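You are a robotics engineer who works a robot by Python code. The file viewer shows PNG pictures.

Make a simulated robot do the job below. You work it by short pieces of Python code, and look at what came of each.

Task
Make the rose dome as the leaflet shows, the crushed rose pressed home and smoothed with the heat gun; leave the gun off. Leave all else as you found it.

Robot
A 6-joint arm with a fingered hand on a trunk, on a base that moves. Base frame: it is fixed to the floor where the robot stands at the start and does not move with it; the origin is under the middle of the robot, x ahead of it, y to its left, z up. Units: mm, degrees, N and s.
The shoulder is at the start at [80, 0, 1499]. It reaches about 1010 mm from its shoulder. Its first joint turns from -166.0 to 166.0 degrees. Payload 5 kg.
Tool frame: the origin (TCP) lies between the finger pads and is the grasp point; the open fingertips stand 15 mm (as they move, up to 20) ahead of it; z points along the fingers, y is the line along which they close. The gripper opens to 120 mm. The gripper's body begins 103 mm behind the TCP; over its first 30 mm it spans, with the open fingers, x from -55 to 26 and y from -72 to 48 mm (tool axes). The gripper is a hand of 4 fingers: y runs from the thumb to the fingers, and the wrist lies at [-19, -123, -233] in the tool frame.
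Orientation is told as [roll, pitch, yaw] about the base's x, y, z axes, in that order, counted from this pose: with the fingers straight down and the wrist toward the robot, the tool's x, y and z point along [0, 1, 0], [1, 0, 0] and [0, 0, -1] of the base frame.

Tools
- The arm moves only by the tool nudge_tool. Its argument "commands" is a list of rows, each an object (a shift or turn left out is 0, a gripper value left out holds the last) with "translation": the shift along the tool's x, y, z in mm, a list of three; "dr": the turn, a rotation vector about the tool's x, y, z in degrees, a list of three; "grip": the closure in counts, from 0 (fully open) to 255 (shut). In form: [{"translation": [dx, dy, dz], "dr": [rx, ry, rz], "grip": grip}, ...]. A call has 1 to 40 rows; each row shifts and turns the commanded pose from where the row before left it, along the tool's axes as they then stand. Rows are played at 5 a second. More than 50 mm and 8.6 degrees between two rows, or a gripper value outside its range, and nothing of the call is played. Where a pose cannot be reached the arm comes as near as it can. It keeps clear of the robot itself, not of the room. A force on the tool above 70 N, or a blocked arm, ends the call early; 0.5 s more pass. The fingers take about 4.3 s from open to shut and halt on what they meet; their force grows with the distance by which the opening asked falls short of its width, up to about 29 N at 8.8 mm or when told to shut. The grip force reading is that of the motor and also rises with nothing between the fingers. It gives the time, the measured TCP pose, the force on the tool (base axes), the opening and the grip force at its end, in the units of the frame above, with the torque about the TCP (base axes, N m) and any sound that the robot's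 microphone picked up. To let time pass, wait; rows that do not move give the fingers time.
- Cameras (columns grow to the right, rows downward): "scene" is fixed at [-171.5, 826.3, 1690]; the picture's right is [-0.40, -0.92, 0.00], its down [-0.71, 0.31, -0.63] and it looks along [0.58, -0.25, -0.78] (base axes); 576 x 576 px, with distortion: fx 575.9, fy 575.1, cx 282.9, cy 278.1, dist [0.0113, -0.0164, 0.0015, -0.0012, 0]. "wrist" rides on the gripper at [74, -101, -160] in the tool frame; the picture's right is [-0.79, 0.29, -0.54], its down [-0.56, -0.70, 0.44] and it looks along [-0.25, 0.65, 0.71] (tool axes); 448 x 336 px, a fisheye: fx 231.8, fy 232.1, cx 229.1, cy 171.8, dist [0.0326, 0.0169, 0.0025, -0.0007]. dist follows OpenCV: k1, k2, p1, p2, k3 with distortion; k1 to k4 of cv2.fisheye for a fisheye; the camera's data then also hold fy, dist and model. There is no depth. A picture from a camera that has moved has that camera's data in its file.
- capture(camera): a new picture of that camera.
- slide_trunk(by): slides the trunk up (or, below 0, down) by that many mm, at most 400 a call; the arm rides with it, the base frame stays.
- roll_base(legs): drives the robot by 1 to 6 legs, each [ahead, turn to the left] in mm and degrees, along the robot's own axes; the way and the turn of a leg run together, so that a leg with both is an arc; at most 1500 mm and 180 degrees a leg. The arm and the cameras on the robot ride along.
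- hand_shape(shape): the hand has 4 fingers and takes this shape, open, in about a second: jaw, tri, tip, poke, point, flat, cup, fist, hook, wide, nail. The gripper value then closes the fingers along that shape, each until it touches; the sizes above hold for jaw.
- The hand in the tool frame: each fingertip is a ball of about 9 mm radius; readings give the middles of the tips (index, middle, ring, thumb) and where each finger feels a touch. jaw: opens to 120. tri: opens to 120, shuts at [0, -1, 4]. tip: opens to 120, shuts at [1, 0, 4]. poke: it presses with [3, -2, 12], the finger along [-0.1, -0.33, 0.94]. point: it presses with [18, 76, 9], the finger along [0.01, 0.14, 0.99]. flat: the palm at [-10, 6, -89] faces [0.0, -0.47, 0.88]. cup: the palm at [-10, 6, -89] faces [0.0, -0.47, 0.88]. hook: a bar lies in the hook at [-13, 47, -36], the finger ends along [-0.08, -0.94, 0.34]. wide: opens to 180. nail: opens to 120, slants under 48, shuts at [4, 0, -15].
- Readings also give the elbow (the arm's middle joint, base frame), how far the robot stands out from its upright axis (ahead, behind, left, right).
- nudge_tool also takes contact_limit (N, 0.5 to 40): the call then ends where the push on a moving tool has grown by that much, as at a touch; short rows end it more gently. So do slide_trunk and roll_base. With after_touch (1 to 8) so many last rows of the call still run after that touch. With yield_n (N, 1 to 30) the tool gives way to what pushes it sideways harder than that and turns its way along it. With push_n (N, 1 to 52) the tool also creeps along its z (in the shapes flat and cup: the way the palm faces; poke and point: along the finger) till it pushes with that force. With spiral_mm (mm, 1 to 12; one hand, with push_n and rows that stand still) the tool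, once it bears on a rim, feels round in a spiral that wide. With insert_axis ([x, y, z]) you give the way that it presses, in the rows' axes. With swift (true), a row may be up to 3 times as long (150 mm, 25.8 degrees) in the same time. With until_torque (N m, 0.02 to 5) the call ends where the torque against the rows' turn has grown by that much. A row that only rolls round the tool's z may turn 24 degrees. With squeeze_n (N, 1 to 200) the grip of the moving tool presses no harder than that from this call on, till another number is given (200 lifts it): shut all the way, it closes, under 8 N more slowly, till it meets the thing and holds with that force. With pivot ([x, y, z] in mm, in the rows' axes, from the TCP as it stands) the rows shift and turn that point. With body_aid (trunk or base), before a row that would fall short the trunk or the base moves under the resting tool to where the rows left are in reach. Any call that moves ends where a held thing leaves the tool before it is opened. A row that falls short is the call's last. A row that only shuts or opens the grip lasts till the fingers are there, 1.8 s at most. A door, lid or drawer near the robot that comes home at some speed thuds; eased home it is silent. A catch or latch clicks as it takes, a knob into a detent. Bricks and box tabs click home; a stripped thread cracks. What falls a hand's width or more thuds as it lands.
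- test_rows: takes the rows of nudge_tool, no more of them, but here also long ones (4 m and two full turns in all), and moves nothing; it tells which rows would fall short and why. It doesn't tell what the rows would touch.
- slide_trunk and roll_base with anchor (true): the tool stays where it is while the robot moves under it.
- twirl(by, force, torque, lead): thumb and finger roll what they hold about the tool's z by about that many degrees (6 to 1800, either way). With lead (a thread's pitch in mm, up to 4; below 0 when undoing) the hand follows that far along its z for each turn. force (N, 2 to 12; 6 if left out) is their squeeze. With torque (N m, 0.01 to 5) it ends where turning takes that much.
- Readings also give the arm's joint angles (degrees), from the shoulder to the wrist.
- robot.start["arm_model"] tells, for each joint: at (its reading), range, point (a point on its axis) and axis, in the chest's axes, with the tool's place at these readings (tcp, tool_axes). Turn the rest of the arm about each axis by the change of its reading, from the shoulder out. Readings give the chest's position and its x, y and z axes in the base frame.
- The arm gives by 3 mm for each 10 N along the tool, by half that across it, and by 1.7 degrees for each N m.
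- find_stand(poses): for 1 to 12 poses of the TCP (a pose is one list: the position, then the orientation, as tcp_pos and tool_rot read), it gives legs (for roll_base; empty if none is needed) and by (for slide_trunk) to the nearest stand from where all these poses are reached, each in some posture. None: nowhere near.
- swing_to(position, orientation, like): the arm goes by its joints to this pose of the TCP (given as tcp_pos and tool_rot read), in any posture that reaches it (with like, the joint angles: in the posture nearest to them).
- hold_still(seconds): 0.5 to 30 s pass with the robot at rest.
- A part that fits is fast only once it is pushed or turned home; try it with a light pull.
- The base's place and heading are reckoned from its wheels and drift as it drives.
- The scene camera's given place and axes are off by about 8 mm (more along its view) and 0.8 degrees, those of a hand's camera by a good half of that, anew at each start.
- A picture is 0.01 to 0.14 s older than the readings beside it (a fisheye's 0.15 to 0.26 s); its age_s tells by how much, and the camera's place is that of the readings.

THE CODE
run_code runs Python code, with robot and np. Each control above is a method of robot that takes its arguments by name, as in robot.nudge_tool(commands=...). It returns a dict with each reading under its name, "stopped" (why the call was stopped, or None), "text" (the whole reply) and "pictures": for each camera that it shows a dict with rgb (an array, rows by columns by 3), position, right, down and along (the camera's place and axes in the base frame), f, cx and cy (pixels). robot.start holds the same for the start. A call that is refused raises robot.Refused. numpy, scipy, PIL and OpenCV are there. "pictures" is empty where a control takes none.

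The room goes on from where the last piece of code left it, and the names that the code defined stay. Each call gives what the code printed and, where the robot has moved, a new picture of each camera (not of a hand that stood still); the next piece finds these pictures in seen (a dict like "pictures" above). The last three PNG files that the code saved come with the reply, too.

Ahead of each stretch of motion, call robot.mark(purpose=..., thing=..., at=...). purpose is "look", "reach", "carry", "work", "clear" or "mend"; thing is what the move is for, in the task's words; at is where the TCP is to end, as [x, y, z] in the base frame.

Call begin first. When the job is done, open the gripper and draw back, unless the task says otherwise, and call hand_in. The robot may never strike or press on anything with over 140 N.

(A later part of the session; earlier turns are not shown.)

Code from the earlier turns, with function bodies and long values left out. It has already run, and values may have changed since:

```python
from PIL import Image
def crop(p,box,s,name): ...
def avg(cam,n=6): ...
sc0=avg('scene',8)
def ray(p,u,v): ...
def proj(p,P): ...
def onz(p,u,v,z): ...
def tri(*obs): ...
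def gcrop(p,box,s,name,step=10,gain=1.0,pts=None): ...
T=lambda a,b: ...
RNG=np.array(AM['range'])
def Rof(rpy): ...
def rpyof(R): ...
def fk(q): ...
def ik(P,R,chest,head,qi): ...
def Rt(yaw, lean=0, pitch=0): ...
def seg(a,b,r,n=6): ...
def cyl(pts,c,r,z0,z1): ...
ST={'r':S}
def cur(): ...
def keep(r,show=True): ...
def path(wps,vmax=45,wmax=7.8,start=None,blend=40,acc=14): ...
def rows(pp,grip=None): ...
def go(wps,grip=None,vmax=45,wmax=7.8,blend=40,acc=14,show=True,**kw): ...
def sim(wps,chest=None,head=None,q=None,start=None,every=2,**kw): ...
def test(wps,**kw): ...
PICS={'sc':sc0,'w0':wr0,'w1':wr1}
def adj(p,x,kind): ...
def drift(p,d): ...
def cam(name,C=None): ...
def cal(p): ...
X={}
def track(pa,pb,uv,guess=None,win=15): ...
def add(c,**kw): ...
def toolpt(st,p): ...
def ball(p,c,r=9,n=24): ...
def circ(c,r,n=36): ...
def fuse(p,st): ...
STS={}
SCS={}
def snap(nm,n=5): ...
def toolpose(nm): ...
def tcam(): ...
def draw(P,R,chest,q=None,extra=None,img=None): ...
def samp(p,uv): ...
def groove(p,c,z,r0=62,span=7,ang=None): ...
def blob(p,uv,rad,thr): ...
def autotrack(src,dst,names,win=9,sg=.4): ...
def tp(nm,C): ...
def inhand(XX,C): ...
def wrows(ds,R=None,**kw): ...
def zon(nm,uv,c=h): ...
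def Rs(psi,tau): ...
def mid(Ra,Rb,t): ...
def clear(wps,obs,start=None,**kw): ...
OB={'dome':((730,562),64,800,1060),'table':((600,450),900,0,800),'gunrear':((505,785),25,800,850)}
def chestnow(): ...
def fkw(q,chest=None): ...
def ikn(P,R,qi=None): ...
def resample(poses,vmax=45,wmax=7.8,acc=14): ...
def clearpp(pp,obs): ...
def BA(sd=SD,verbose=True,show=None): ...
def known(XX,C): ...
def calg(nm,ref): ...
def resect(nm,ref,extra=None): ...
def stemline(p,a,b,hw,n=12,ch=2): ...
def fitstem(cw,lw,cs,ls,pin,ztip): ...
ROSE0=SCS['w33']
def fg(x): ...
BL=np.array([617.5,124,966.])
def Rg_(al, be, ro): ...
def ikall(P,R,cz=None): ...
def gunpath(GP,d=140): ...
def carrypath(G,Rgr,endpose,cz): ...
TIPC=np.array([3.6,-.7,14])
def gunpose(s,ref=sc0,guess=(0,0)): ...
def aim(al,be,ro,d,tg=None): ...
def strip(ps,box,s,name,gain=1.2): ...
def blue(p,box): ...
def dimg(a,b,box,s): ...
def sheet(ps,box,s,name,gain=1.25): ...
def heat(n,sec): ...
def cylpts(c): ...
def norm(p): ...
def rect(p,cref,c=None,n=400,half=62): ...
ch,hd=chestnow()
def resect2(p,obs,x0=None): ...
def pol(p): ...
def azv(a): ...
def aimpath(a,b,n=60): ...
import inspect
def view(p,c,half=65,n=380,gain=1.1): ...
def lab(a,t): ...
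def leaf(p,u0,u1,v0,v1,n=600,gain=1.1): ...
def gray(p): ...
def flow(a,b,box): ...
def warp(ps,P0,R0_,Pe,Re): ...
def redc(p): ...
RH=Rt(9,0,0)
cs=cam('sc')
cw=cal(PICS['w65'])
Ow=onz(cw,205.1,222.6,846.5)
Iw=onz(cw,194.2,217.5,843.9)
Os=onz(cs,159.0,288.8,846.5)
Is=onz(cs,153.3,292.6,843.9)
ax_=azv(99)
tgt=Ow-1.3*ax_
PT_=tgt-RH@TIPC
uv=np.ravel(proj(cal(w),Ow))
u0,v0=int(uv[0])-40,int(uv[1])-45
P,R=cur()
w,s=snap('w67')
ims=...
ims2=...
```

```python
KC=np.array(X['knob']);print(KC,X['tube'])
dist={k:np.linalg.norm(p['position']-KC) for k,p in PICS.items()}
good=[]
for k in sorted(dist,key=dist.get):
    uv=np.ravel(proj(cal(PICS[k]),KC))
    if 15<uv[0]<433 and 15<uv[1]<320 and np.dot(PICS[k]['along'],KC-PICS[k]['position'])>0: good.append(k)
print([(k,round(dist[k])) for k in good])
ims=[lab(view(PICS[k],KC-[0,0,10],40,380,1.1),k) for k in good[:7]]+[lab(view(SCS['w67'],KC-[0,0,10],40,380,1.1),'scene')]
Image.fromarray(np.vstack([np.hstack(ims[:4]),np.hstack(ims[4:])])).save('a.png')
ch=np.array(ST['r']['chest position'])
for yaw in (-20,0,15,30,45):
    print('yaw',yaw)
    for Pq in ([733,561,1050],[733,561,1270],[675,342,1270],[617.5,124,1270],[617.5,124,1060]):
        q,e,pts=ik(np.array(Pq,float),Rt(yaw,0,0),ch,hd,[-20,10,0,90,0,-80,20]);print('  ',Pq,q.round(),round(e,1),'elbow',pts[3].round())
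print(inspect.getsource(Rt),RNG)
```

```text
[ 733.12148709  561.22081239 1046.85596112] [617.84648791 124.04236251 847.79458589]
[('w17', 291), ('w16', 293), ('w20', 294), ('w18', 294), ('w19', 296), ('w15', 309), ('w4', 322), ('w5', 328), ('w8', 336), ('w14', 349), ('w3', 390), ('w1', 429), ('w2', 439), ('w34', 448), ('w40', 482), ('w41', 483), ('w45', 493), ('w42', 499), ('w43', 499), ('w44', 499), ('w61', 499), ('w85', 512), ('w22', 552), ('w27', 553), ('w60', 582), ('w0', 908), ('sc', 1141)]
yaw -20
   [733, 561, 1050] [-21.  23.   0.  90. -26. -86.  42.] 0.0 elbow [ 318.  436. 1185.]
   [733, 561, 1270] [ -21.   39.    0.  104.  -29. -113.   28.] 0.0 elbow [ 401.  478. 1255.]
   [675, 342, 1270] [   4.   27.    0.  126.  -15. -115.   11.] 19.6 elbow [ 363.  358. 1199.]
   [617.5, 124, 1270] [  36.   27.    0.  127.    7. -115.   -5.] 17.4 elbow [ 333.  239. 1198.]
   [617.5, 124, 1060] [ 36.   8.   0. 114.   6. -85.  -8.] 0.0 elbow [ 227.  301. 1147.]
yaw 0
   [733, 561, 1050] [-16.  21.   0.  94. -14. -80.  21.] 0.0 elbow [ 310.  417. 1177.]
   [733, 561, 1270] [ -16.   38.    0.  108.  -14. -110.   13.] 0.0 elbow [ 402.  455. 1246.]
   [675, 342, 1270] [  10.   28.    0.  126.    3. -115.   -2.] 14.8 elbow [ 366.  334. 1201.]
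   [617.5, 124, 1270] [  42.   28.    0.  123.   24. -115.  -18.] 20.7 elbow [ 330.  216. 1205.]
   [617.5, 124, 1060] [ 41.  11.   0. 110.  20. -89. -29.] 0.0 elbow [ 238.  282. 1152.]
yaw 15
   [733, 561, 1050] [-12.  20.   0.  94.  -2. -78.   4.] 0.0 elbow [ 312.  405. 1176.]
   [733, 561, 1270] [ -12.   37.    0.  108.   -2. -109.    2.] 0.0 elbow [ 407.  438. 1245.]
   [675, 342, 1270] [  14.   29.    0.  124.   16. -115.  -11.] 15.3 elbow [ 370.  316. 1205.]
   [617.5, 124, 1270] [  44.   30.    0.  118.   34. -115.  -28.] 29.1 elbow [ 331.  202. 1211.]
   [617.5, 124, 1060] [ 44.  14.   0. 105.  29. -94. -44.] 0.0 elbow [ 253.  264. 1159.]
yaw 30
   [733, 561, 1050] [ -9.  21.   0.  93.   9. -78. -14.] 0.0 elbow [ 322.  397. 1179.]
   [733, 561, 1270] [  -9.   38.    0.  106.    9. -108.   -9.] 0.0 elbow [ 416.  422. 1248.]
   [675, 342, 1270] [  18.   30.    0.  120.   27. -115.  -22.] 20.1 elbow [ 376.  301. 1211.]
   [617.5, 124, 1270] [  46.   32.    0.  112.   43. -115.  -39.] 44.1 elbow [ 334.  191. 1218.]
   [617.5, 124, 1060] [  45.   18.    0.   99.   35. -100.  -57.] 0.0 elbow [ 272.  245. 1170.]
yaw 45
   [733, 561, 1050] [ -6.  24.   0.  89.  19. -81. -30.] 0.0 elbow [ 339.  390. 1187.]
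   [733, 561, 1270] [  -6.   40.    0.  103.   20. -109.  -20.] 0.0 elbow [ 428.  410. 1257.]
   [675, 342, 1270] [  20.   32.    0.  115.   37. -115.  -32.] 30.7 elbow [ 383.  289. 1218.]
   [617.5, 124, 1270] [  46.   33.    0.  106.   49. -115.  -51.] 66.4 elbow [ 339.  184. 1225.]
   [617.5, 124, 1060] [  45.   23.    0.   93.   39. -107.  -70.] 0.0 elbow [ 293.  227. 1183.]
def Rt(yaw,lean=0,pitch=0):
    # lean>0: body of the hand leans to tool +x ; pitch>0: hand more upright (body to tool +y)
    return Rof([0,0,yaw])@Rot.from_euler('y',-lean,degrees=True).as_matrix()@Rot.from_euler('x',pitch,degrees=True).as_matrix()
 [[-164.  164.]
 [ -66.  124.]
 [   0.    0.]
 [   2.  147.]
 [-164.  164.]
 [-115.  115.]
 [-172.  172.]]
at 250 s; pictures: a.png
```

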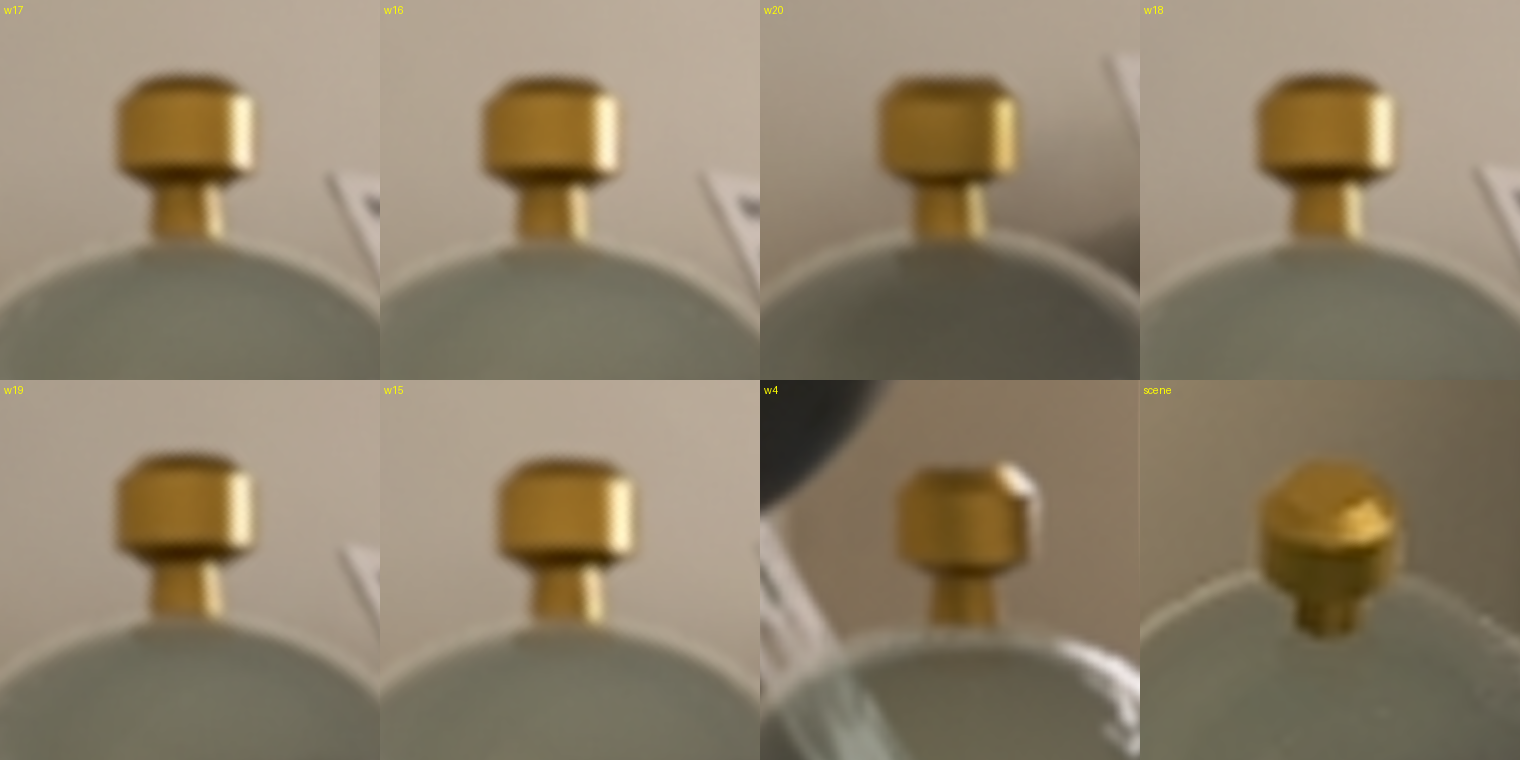

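```python
for k in ('w5','w6','w7','w8'): print(k,STS[k].get('shape'),STS[k]['finger_gap'],STS[k]['fingertips'],STS[k].get('touch'))
o=cs['position']
def los(pts,P,R,tg):
    # clearance of sight line to tg from upper arm, forearm, hand
    d=tg-o;d=d/np.linalg.norm(d);out=[]
    for a,b,r in ((pts[1],pts[3],75),(pts[3],pts[5],50),(pts[5],P+R@[-10,-10,-80],50)):
        Q=a+np.outer(np.linspace(0,1,30),b-a)-o;out.append(round((np.linalg.norm(Q-np.outer(Q@d,d),axis=1)-r).min()))
    return out
for pitch in (-4,):
  for yaw in (-40,-25,-10,0,15,30):
    print('yaw',yaw)
    for Pq in ([617.5,124,1258],[617.5,124,1200],[617.5,124,1120],[617.5,124,1065]):
        Rq=Rt(yaw,0,pitch);q,e,pts=ik(np.array(Pq,float),Rq,ch,hd,[30,10,0,110,10,-90,-10]);print('  ',Pq,q.round(),round(e,1),'elbow',pts[3].round(),'los base',los(pts,np.array(Pq),Rq,np.array([617.5,124,821])),'rim',los(pts,np.array(Pq),Rq,np.array(Pq)-[0,0,247]))
```

```text
w5 tip 57.0 [[-0.4, 36.5, 4.5], [-12.6, -3.4, -55.1], [-32.8, -8.3, -65.6], [1.0, -37.7, 3.0]] None
w6 tip 45.7 [[-0.4, 33.7, 5.0], [-12.6, -3.4, -55.1], [-33.3, -8.8, -65.6], [-0.9, -34.1, 4.3]] [[3.8, 36.0, 16.0], None, None, None]
w7 tip 23.5 [[1.2, 17.8, 4.6], [-10.5, -3.2, -61.3], [-32.5, -7.9, -69.8], [0.3, -24.6, 3.0]] [[2.1, 11.2, 5.3], None, None, [-0.9, -16.6, 3.0]]
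w8 tip 24.2 [[1.3, 18.1, 4.1], [-10.8, -3.8, -63.9], [-32.8, -6.8, -74.6], [0.3, -24.6, 3.0]] [[2.3, 11.2, 5.2], None, None, [-0.3, -17.3, 3.7]]
yaw -40
   [617.5, 124, 1258] [  29.   25.    0.  130.  -12. -115.    8.] 0.0 elbow [ 333.  268. 1191.] los base [43, 68, 340] rim [3, 23, 216]
   [617.5, 124, 1200] [  29.   17.    0.  128.  -12. -105.   10.] 0.0 elbow [ 290.  286. 1167.] los base [25, 50, 295] rim [19, 33, 209]
   [617.5, 124, 1120] [ 29.   9.   0. 122. -11. -92.  13.] 0.0 elbow [ 240.  307. 1149.] los base [32, 53, 233] rim [35, 46, 199]
   [617.5, 124, 1065] [ 29.   5.   0. 117. -11. -82.  15.] 0.0 elbow [ 214.  318. 1142.] los base [43, 53, 191] rim [43, 53, 192]
yaw -25
   [617.5, 124, 1258] [  35.   25.    0.  130.    2. -114.   -2.] 0.0 elbow [ 325.  250. 1191.] los base [58, 83, 342] rim [21, 43, 218]
   [617.5, 124, 1200] [  35.   17.    0.  128.    2. -104.   -2.] 0.0 elbow [ 284.  272. 1168.] los base [40, 65, 297] rim [32, 50, 211]
   [617.5, 124, 1120] [ 35.   9.   0. 122.   2. -90.  -2.] 0.0 elbow [ 236.  298. 1149.] los base [42, 64, 235] rim [44, 60, 201]
   [617.5, 124, 1065] [ 35.   5.   0. 116.   2. -81.  -3.] 0.0 elbow [ 211.  312. 1143.] los base [49, 65, 193] rim [49, 65, 195]
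yaw -10
   [617.5, 124, 1258] [  40.   26.    0.  128.   16. -114.  -11.] 0.0 elbow [ 321.  231. 1195.] los base [77, 102, 345] rim [37, 61, 220]
   [617.5, 124, 1200] [  40.   19.    0.  125.   16. -105.  -14.] 0.0 elbow [ 284.  256. 1171.] los base [55, 80, 300] rim [43, 66, 213]
   [617.5, 124, 1120] [ 40.  11.   0. 120.  15. -92. -17.] 0.0 elbow [ 240.  284. 1152.] los base [49, 74, 238] rim [50, 71, 204]
   [617.5, 124, 1065] [ 40.   7.   0. 114.  15. -83. -20.] 0.0 elbow [ 218.  299. 1145.] los base [53, 75, 195] rim [53, 75, 197]
yaw 0
   [617.5, 124, 1258] [  42.   27.    0.  125.   25. -115.  -18.] 0.0 elbow [ 322.  218. 1200.] los base [90, 115, 346] rim [46, 71, 222]
   [617.5, 124, 1200] [  42.   20.    0.  123.   24. -106.  -22.] 0.0 elbow [ 288.  243. 1176.] los base [67, 92, 302] rim [50, 74, 215]
   [617.5, 124, 1120] [ 42.  13.   0. 117.  23. -94. -27.] 0.0 elbow [ 247.  273. 1156.] los base [55, 80, 240] rim [54, 78, 206]
   [617.5, 124, 1065] [ 42.   9.   0. 112.  23. -86. -30.] 0.0 elbow [ 226.  288. 1148.] los base [56, 80, 197] rim [56, 80, 199]
yaw 15
   [617.5, 124, 1258] [  46.   29.    0.  119.   37. -115.  -28.] 7.7 elbow [ 323.  202. 1206.] los base [107, 132, 350] rim [59, 84, 225]
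   [617.5, 124, 1200] [  45.   23.    0.  117.   34. -110.  -33.] 0.0 elbow [ 297.  224. 1186.] los base [84, 109, 305] rim [59, 84, 218]
   [617.5, 124, 1120] [ 45.  16.   0. 112.  33. -99. -40.] 0.0 elbow [ 262.  252. 1165.] los base [66, 91, 243] rim [60, 85, 209]
   [617.5, 124, 1065] [ 45.  13.   0. 107.  32. -92. -45.] 0.0 elbow [ 243.  267. 1156.] los base [62, 87, 200] rim [62, 87, 202]
yaw 30
   [617.5, 124, 1258] [  47.   31.    0.  113.   46. -115.  -39.] 24.0 elbow [ 325.  190. 1213.] los base [120, 145, 353] rim [68, 93, 227]
   [617.5, 124, 1200] [  47.   27.    0.  111.   43. -114.  -44.] 0.0 elbow [ 311.  205. 1199.] los base [103, 128, 308] rim [69, 94, 221]
   [617.5, 124, 1120] [  47.   21.    0.  105.   40. -105.  -52.] 0.0 elbow [ 280.  231. 1177.] los base [80, 105, 246] rim [70, 95, 212]
   [617.5, 124, 1065] [ 47.  17.   0. 100.  39. -99. -58.] 0.0 elbow [ 264.  245. 1167.] los base [72, 97, 203] rim [72, 97, 205]
at 250 s; pictures: none, as the robot has not moved
```

```python
RDm=Rt(2,0,-5)
robot.mark(purpose='reach',thing='glass dome',at=[736,561,1050])
keep(robot.hand_shape(shape='tri'))
P,R=cur()
wps=[(np.array([560,728,1030.]),mid(R,RDm,.35)),(np.array([665,628,1125.]),mid(R,RDm,.8)),(np.array([735,561,1102.]),RDm)]
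sim(wps,blend=60); clearpp(path(wps,blend=60),OB); test(wps)
```

```text
time_s: 250.7 | tcp_pos: [519.3, 766.7, 886.7] | tool_rot: [0.0, -0.1, 9.2] | force: [-0.1, -0.1, 0.4] | wrist_torque: [0.02, 0.03, 0.02] | finger_gap: 111.4 | grip_force: 0.0 | shape: tri | fingertips: [[8.3, 66.0, 5.1], [-10.0, 64.8, 4.6], [-33.2, -7.5, -65.2], [1.2, -66.0, 2.0]] | joint angles: [-49.6, 11.4, 0.0, 79.4, -28.7, -66.4, 52.9] | robot x, y, heading: [66.5, 341.6, 6.4] | chest position: [64.1, 339.1, 1544.1] | stopped: None
0 [519. 767. 887.] q [-50.  11.  80. -29. -66.  53.] err 0.0 elbow [ 210.  446. 1153.] wrist [ 401.  728. 1119.]
2 [530. 756. 925.] q [-48.  11.  87. -28. -71.  49.] err 0.0 elbow [ 210.  441. 1152.] wrist [ 409.  719. 1157.]
4 [ 554.  734. 1002.] q [-45.  11.  98. -26. -81.  41.] err 0.0 elbow [ 219.  440. 1153.] wrist [ 428.  699. 1232.]
6 [ 596.  694. 1063.] q [-38.  14. 106. -24. -87.  33.] err 0.0 elbow [ 239.  441. 1158.] wrist [ 465.  662. 1290.]
8 [ 649.  643. 1108.] q [-29.  17. 108. -20. -90.  25.] err 0.0 elbow [ 271.  439. 1167.] wrist [ 513.  614. 1333.]
10 [ 706.  589. 1111.] q [-21.  19. 105. -16. -86.  20.] err 0.0 elbow [ 297.  426. 1173.] wrist [ 566.  563. 1334.]
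12 [ 735.  561. 1102.] q [-16.  20. 101. -14. -82.  18.] err 0.0 elbow [ 308.  417. 1176.] wrist [ 593.  537. 1323.]
{'dome': 36, 'table': 85, 'gunrear': 36, 'base': 433, 'rose': 387, 'leaflet': 170}
every row is in reach
fingertips at the last pose, as now bent (base frame): [[802.0, 574.0, 1103.0], [804.0, 552.0, 1102.0], [723.0, 528.0, 1166.0], [666.0, 559.0, 1094.0]]
at 251 s; pictures: scene, wrist
```

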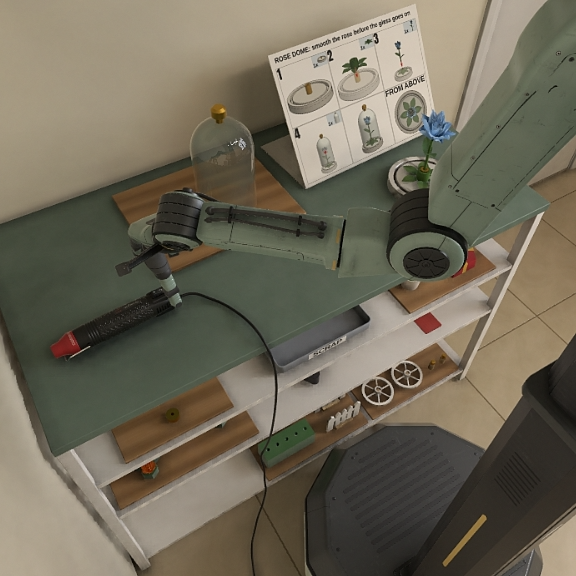

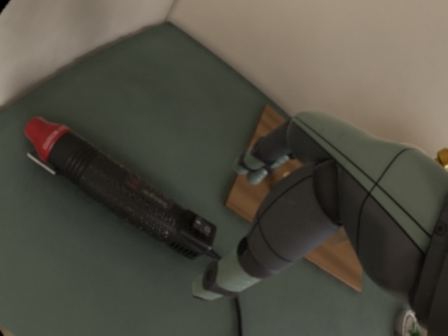

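```python
go(wps,grip=135,blend=60,vmax=42,acc=12)
w,s=snap('w68',8)
cw=cal(w);uv=np.ravel(proj(cw,KC));print(uv)
u0,v0=int(uv[0])-45,int(uv[1])-45
def knobpts(c,n=24):
    c=np.array(c,float);return [c+azv(a)*14.2+[0,0,dz] for a in np.linspace(0,360,n,endpoint=False) for dz in (-7.5,7.5)]
gcrop(w,(u0,v0,u0+90,v0+90),10,'a.png',10,1.1,pts=[np.ravel(proj(cw,q)) for q in knobpts(KC+[0,0,1.3])])
gcrop(s,(370,95,480,215),8,'b.png',10,1.1)
```

```text
time_s: 254.0 | tcp_pos: [736.8, 560.1, 1100.9] | tool_rot: [0.2, -4.6, 2.1] | force: [0.2, -0.2, 0.1] | wrist_torque: [-0.01, -0.03, 0.0] | finger_gap: 57.0 | grip_force: 0.0 | shape: tri | fingertips: [[11.3, 36.9, 5.1], [-10.2, 37.5, 4.6], [-33.2, -7.5, -65.2], [0.4, -38.7, 4.0]] | joint angles: [-16.1, 20.5, 0.0, 101.3, -13.5, -82.3, 17.7] | joints allow a turn about the tool's z of: [80.0, -160.0] | robot x, y, heading: [66.5, 341.6, 6.4] | chest position: [64.2, 338.8, 1544.1] | stopped: None
[201.15548301 237.93622912]
at 254 s; pictures: scene, wrist, a.png, b.png
```

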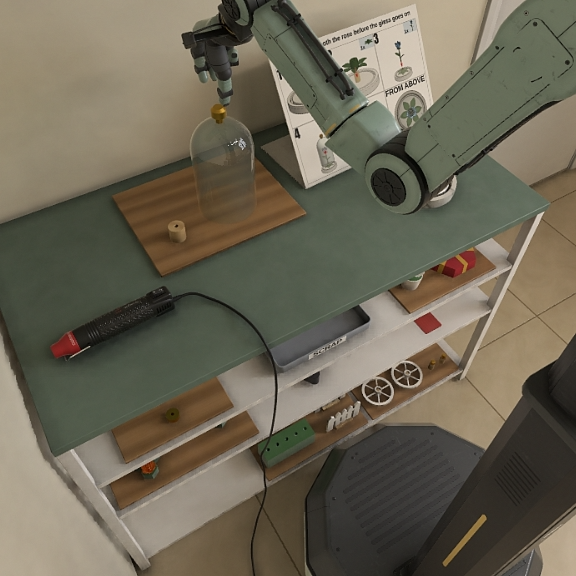

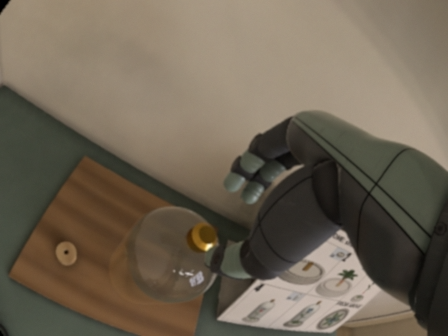

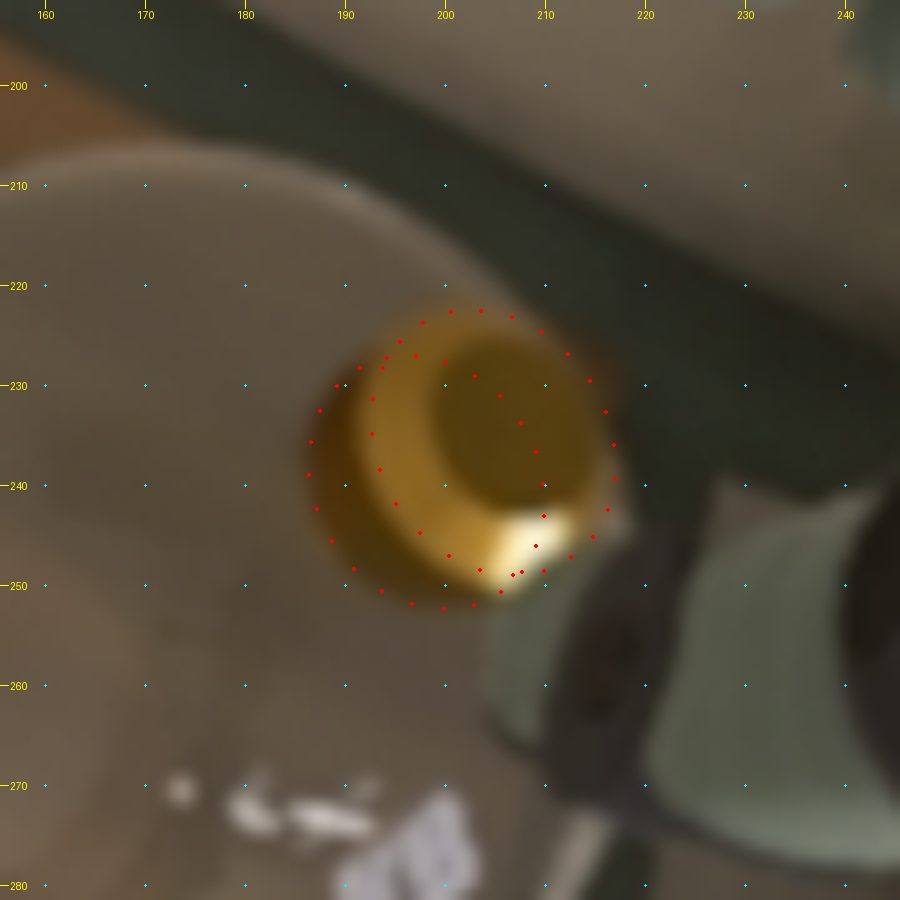

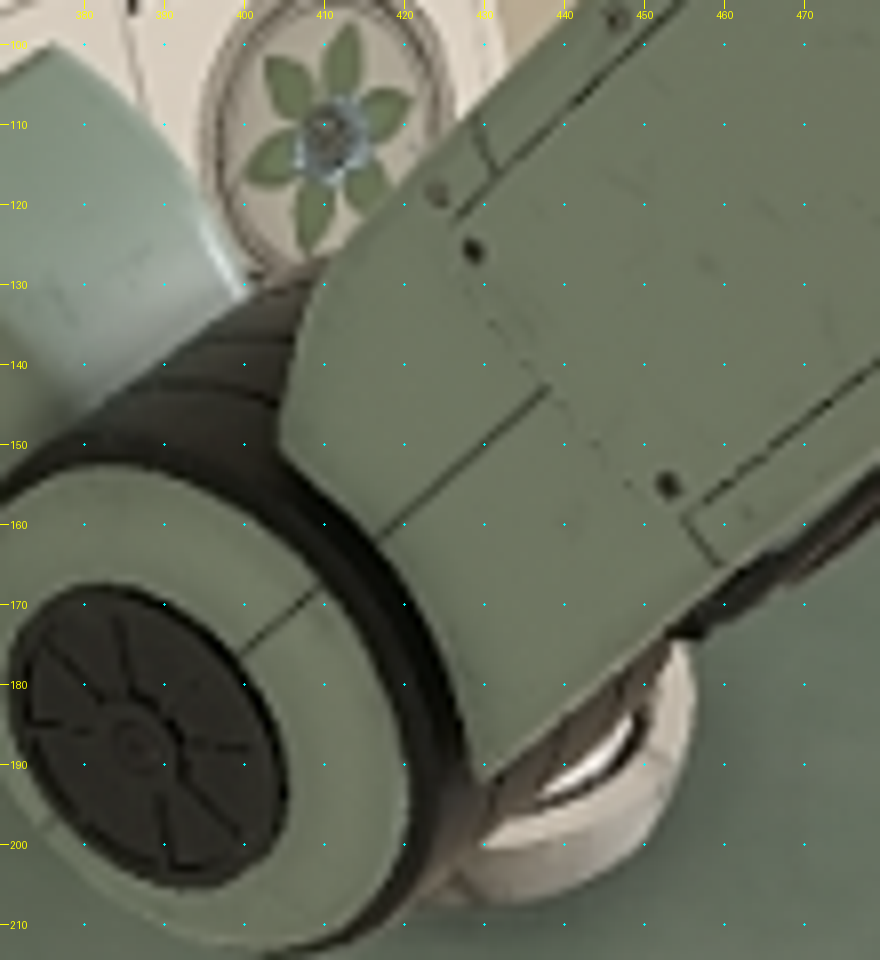

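```python
ims=[lab(view(p,BL-[0,0,60],115,700,1.1),k) for k,p in [('before',ROSE0),('now',SCS['w67'])]]
Image.fromarray(np.hstack(ims)).save('a.png')
def stretch(p,box,lo=None,hi=None):
    a=p['rgb'].astype(float);c=a[box[1]:box[3],box[0]:box[2]]
    lo=np.percentile(c,2) if lo is None else lo;hi=np.percentile(c,95) if hi is None else hi
    return np.clip((a-lo)/(hi-lo)*255,0,255).astype(np.uint8)
def ring(c,r,n=36,ax=None):
    ax=np.array([0,0,1.]) if ax is None else np.array(ax)/np.linalg.norm(ax);e1=np.cross([0,1,0],ax);e1/=np.linalg.norm(e1);e2=np.cross(ax,e1)
    return np.array([np.array(c)+r*(np.cos(a)*e1+np.sin(a)*e2) for a in np.linspace(0,2*np.pi,n,endpoint=False)])
box=(95,195,235,320)
gcrop(stretch(w,box),box,7,'b.png',10,1.0,pts=np.array(proj(cw,ring([KC[0],KC[1],804],63))).reshape(-1,2))
box=(180,95,270,235)
gcrop(stretch(s,box),box,7,'c.png',10,1.0,pts=np.array(proj(cs,ring([KC[0],KC[1],804],63))).reshape(-1,2))
```

```text
at 254 s; pictures: a.png, b.png, c.png
```

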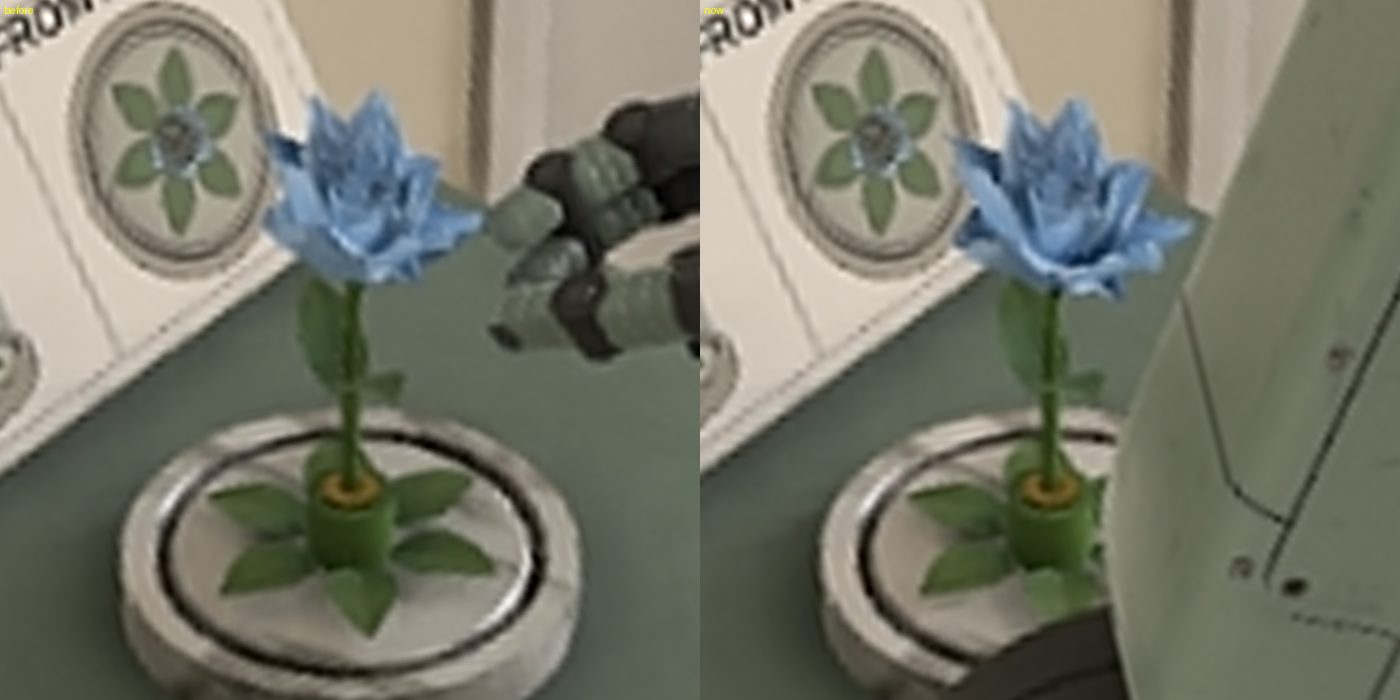

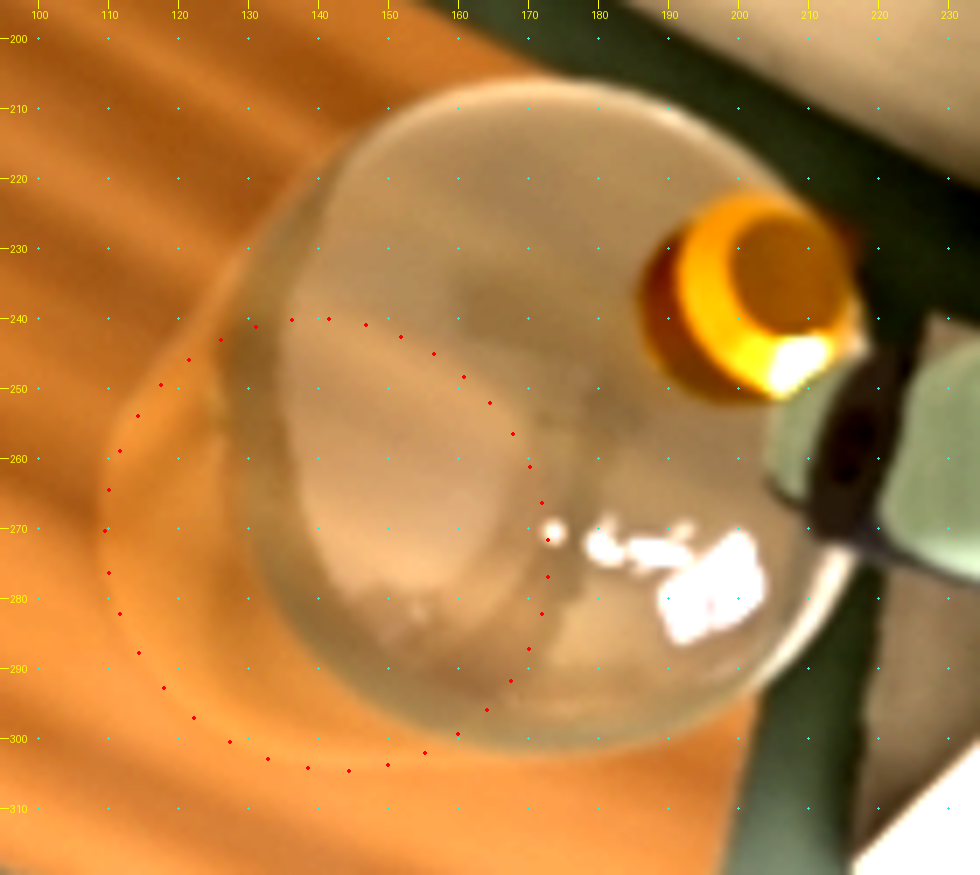

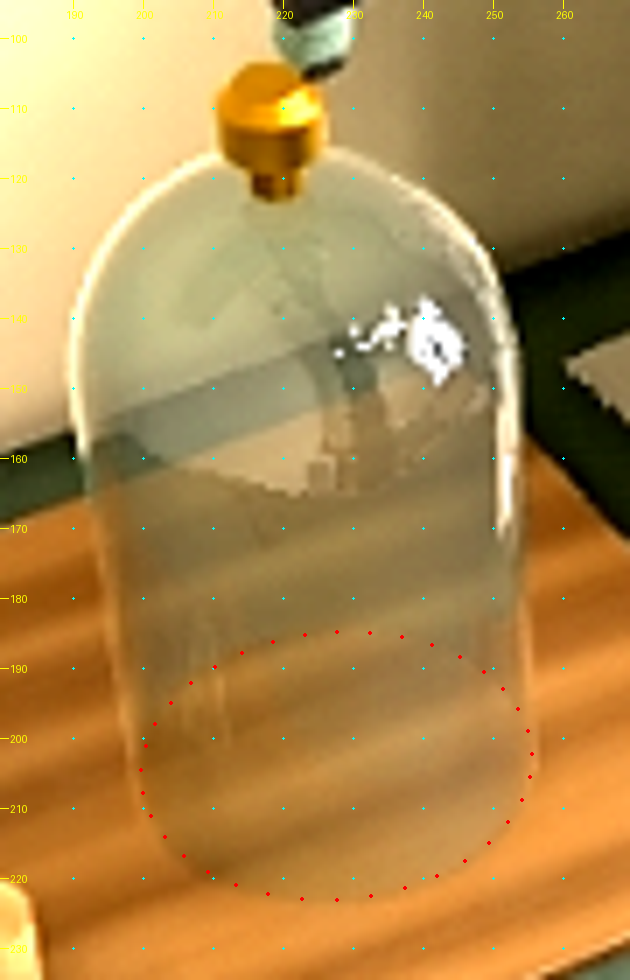

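```python
KCY=np.array([733.3,561.6,1048.2])
P,R=cur()
PGD=KCY-R@np.array([0.3,-1.0,2.5]);print(PGD)
go([(PGD,R)],vmax=16,acc=5)
w,s=snap('w69',8)
cw=cal(w);uv=np.ravel(proj(cw,KC));u0,v0=int(uv[0])-45,int(uv[1])-45
P,R=cur()
gcrop(w,(u0,v0,u0+90,v0+90),10,'a.png',10,1.2,pts=[np.ravel(proj(tcam(),R.T@(q-KCY)+[0.3,-1,2.5])) for q in knobpts(KCY)])
gcrop(s,(185,70,255,140),12,'b.png',10,1.3)
print(R.T@(KCY-P))
```

```text
[ 734.10714475  561.32066437 1050.77108712]
time_s: 255.6 | tcp_pos: [732.2, 562.8, 1052.3] | tool_rot: [0.2, -4.7, 1.9] | force: [0.0, -0.2, -0.1] | wrist_torque: [0.03, 0.0, 0.0] | finger_gap: 57.0 | grip_force: 0.1 | shape: tri | fingertips: [[11.3, 36.9, 5.1], [-10.2, 37.5, 4.6], [-33.2, -7.5, -65.2], [0.4, -38.7, 4.0]] | joint angles: [-16.5, 17.6, 0.0, 96.8, -14.2, -75.2, 19.9] | joints allow a turn about the tool's z of: [130.0, -150.0] | robot x, y, heading: [66.5, 341.6, 6.4] | chest position: [64.2, 339.0, 1544.1] | stopped: None
[-1.25037004  0.72009808  4.16869686]
at 256 s; pictures: scene, wrist, a.png, b.png
```

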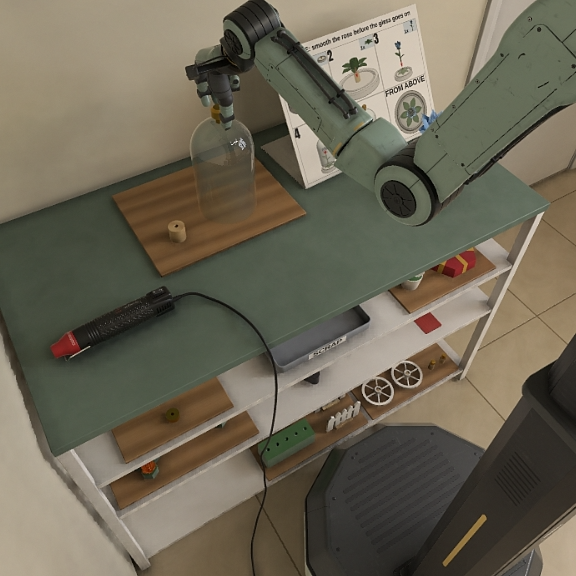

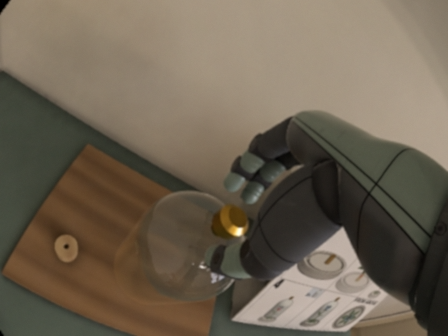

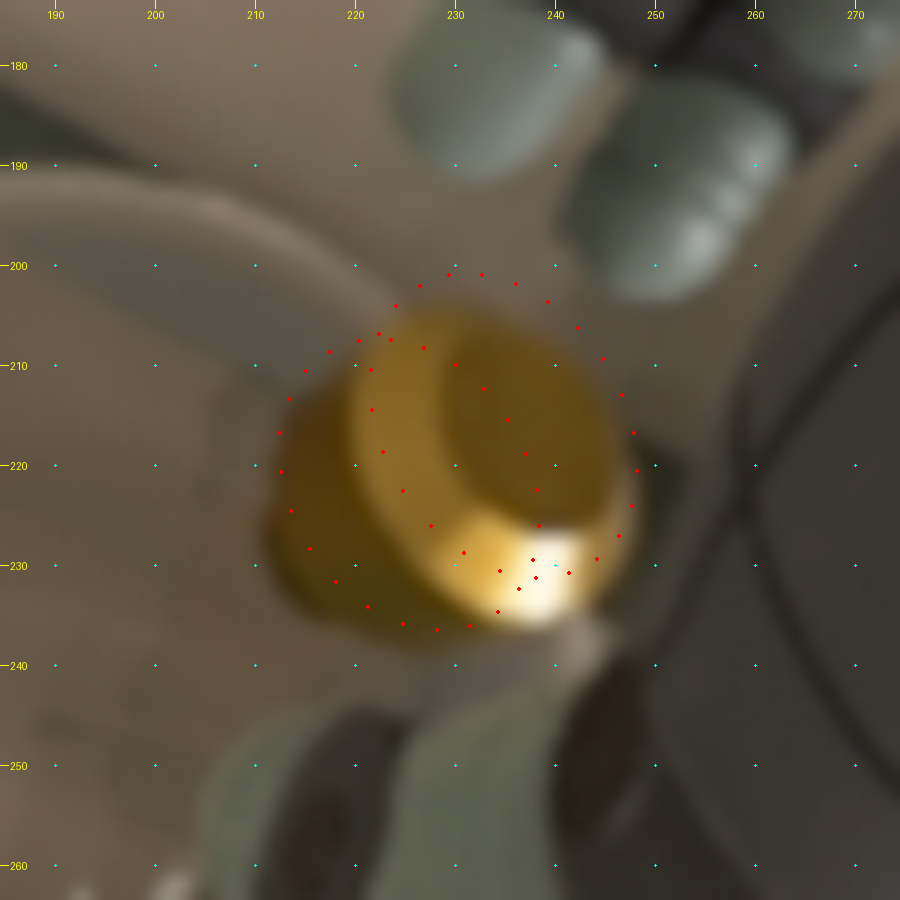

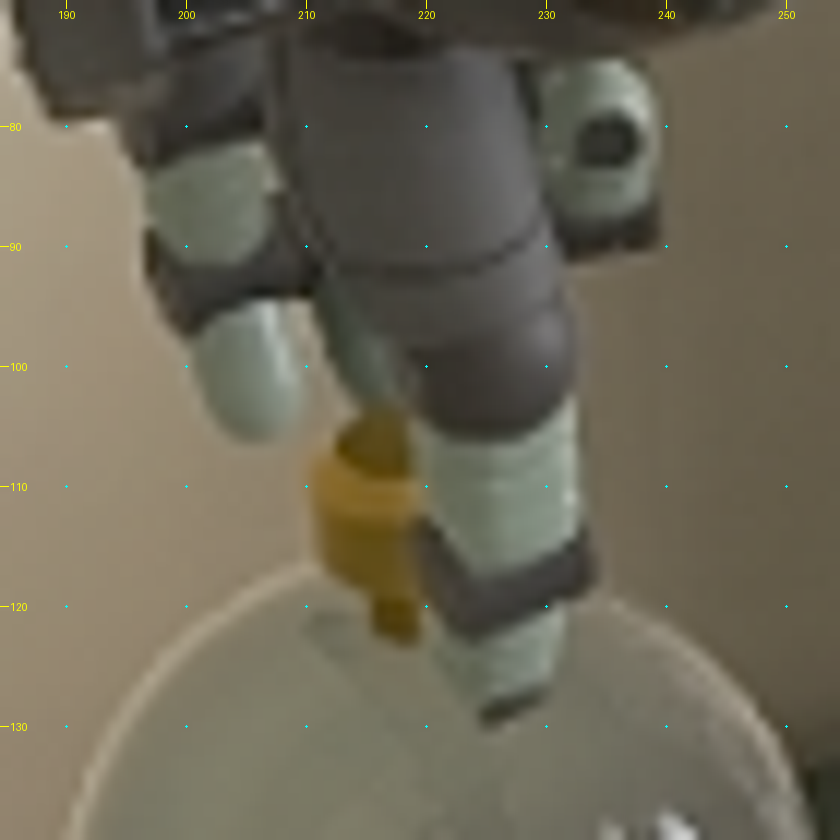

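```python
keep(robot.nudge_tool(commands=[{'translation':[-0.6,-0.3,2.0],'grip':160},{'grip':255},{'grip':255},{'grip':255}],squeeze_n=20))
w,s=snap('w70',8)
gcrop(w,(u0,v0,u0+90,v0+90),10,'a.png',10,1.2)
def dcrop(a,b,box,sc,gain=4):
    A=a['rgb'].astype(float);B=b['rgb'].astype(float);k=np.median(B/np.maximum(A,1),axis=(0,1))
    return np.clip((B/k-A)*gain+128,0,255).astype(np.uint8)
box=(180,95,270,235)
gcrop(dcrop(SCS['w69'],s,box,7),box,7,'b.png')
```

```text
time_s: 258.2 | tcp_pos: [733.0, 561.0, 1050.5] | tool_rot: [0.2, -4.7, 2.0] | force: [-1.2, 0.3, -0.2] | mean force: [-1.0, 0.34, -0.05] | wrist_torque: [0.02, -0.01, 0.04] | finger_gap: 20.3 | grip_force: 19.9 | shape: tri | fingertips: [[10.9, 17.1, 4.9], [-11.9, 15.3, 3.5], [-33.3, -7.0, -75.3], [0.8, -23.3, 2.9]] | touch: [[8.5, 10.4, 4.0], [-8.2, 10.2, 3.1], -, [0.0, -16.1, 4.3]] | joint angles: [-16.4, 17.4, 0.0, 96.7, -14.1, -74.9, 19.9] | joints allow a turn about the tool's z of: [130.0, -150.0] | robot x, y, heading: [66.5, 341.6, 6.4] | chest position: [64.1, 339.1, 1544.1] | stopped: None
at 258 s; pictures: scene, wrist, a.png, b.png
```

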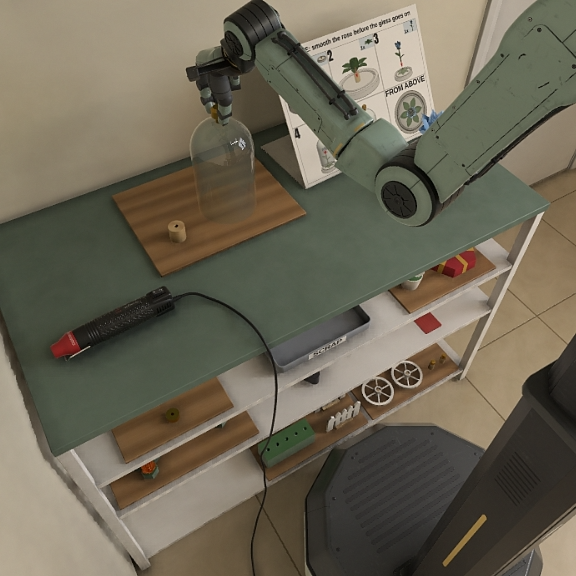

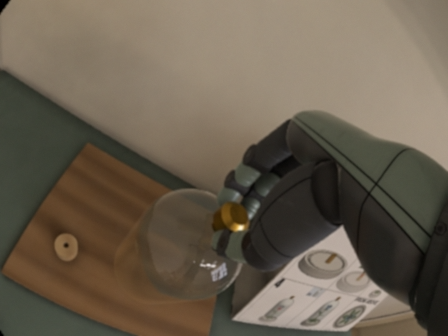

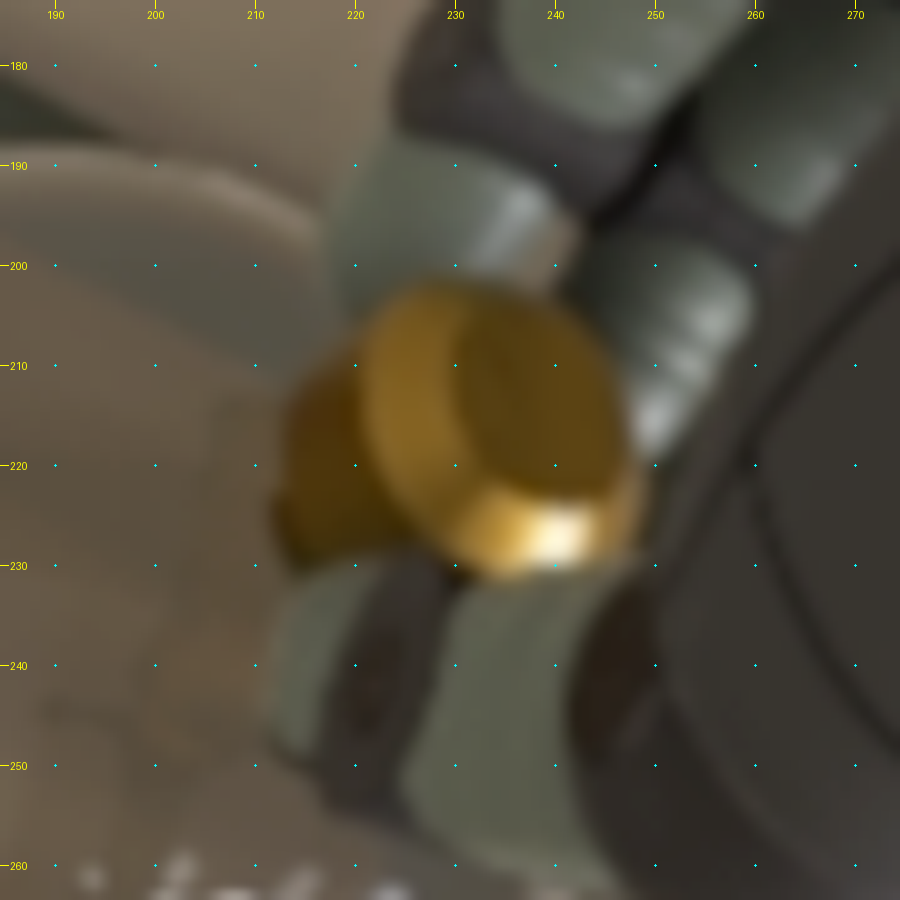

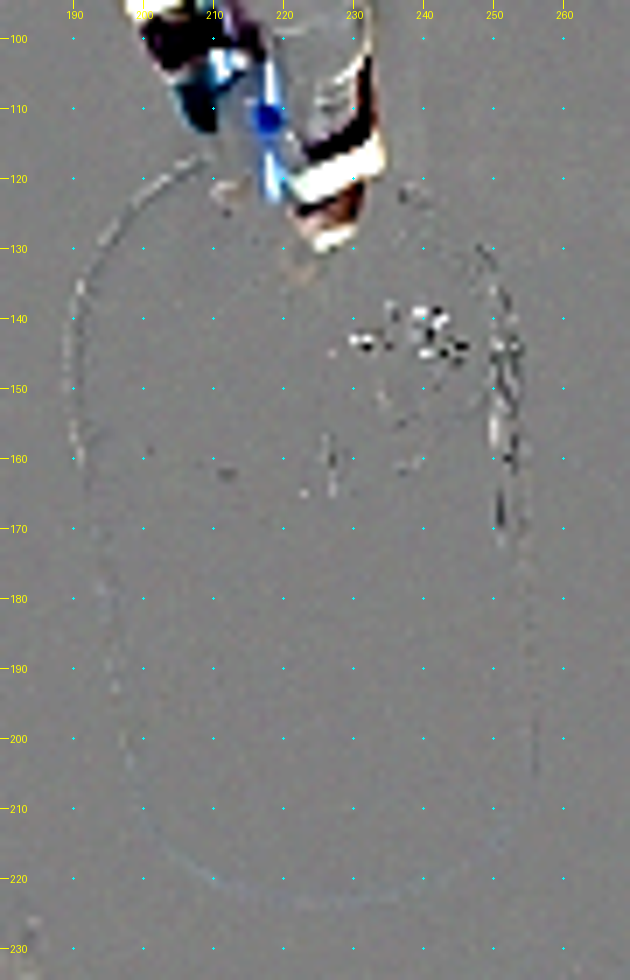

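```python
robot.mark(purpose='carry',thing='glass dome',at=[618,124,1062])
P,R=cur();PGR,RGR=P,R
keep(robot.nudge_tool(commands=wrows([[0,0,3],[0,0,6],[0,0,9],[0,0,9],[0,0,6],[0,0,3]],R)))
w,s=snap('w71',8)
box=(100,175,260,315)
ims=[np.array(Image.fromarray(stretch(PICS[k],box)).crop(box).resize((800,700),Image.BICUBIC)) for k in ('w70','w71')]
Image.fromarray(np.hstack(ims)).save('a.png')
```

```text
time_s: 259.9 | tcp_pos: [732.9, 561.8, 1086.1] | tool_rot: [0.2, -4.7, 1.9] | force: [-0.7, -0.8, -5.5] | wrist_torque: [0.01, -0.03, 0.0] | finger_gap: 19.8 | grip_force: 20.1 | shape: tri | fingertips: [[10.9, 17.1, 4.9], [-11.2, 16.3, 4.0], [-33.0, -4.4, -77.8], [0.8, -23.3, 2.9]] | touch: [[7.6, 10.3, 4.7], [-7.7, 9.9, 4.2], -, [0.4, -16.0, 3.7]] | joint angles: [-16.4, 19.3, 0.0, 100.4, -13.9, -80.2, 18.5] | joints allow a turn about the tool's z of: [80.0, -160.0] | robot x, y, heading: [66.5, 341.6, 6.4] | chest position: [66.2, 340.0, 1545.4] | stopped: None
at 260 s; pictures: scene, wrist, a.png
```

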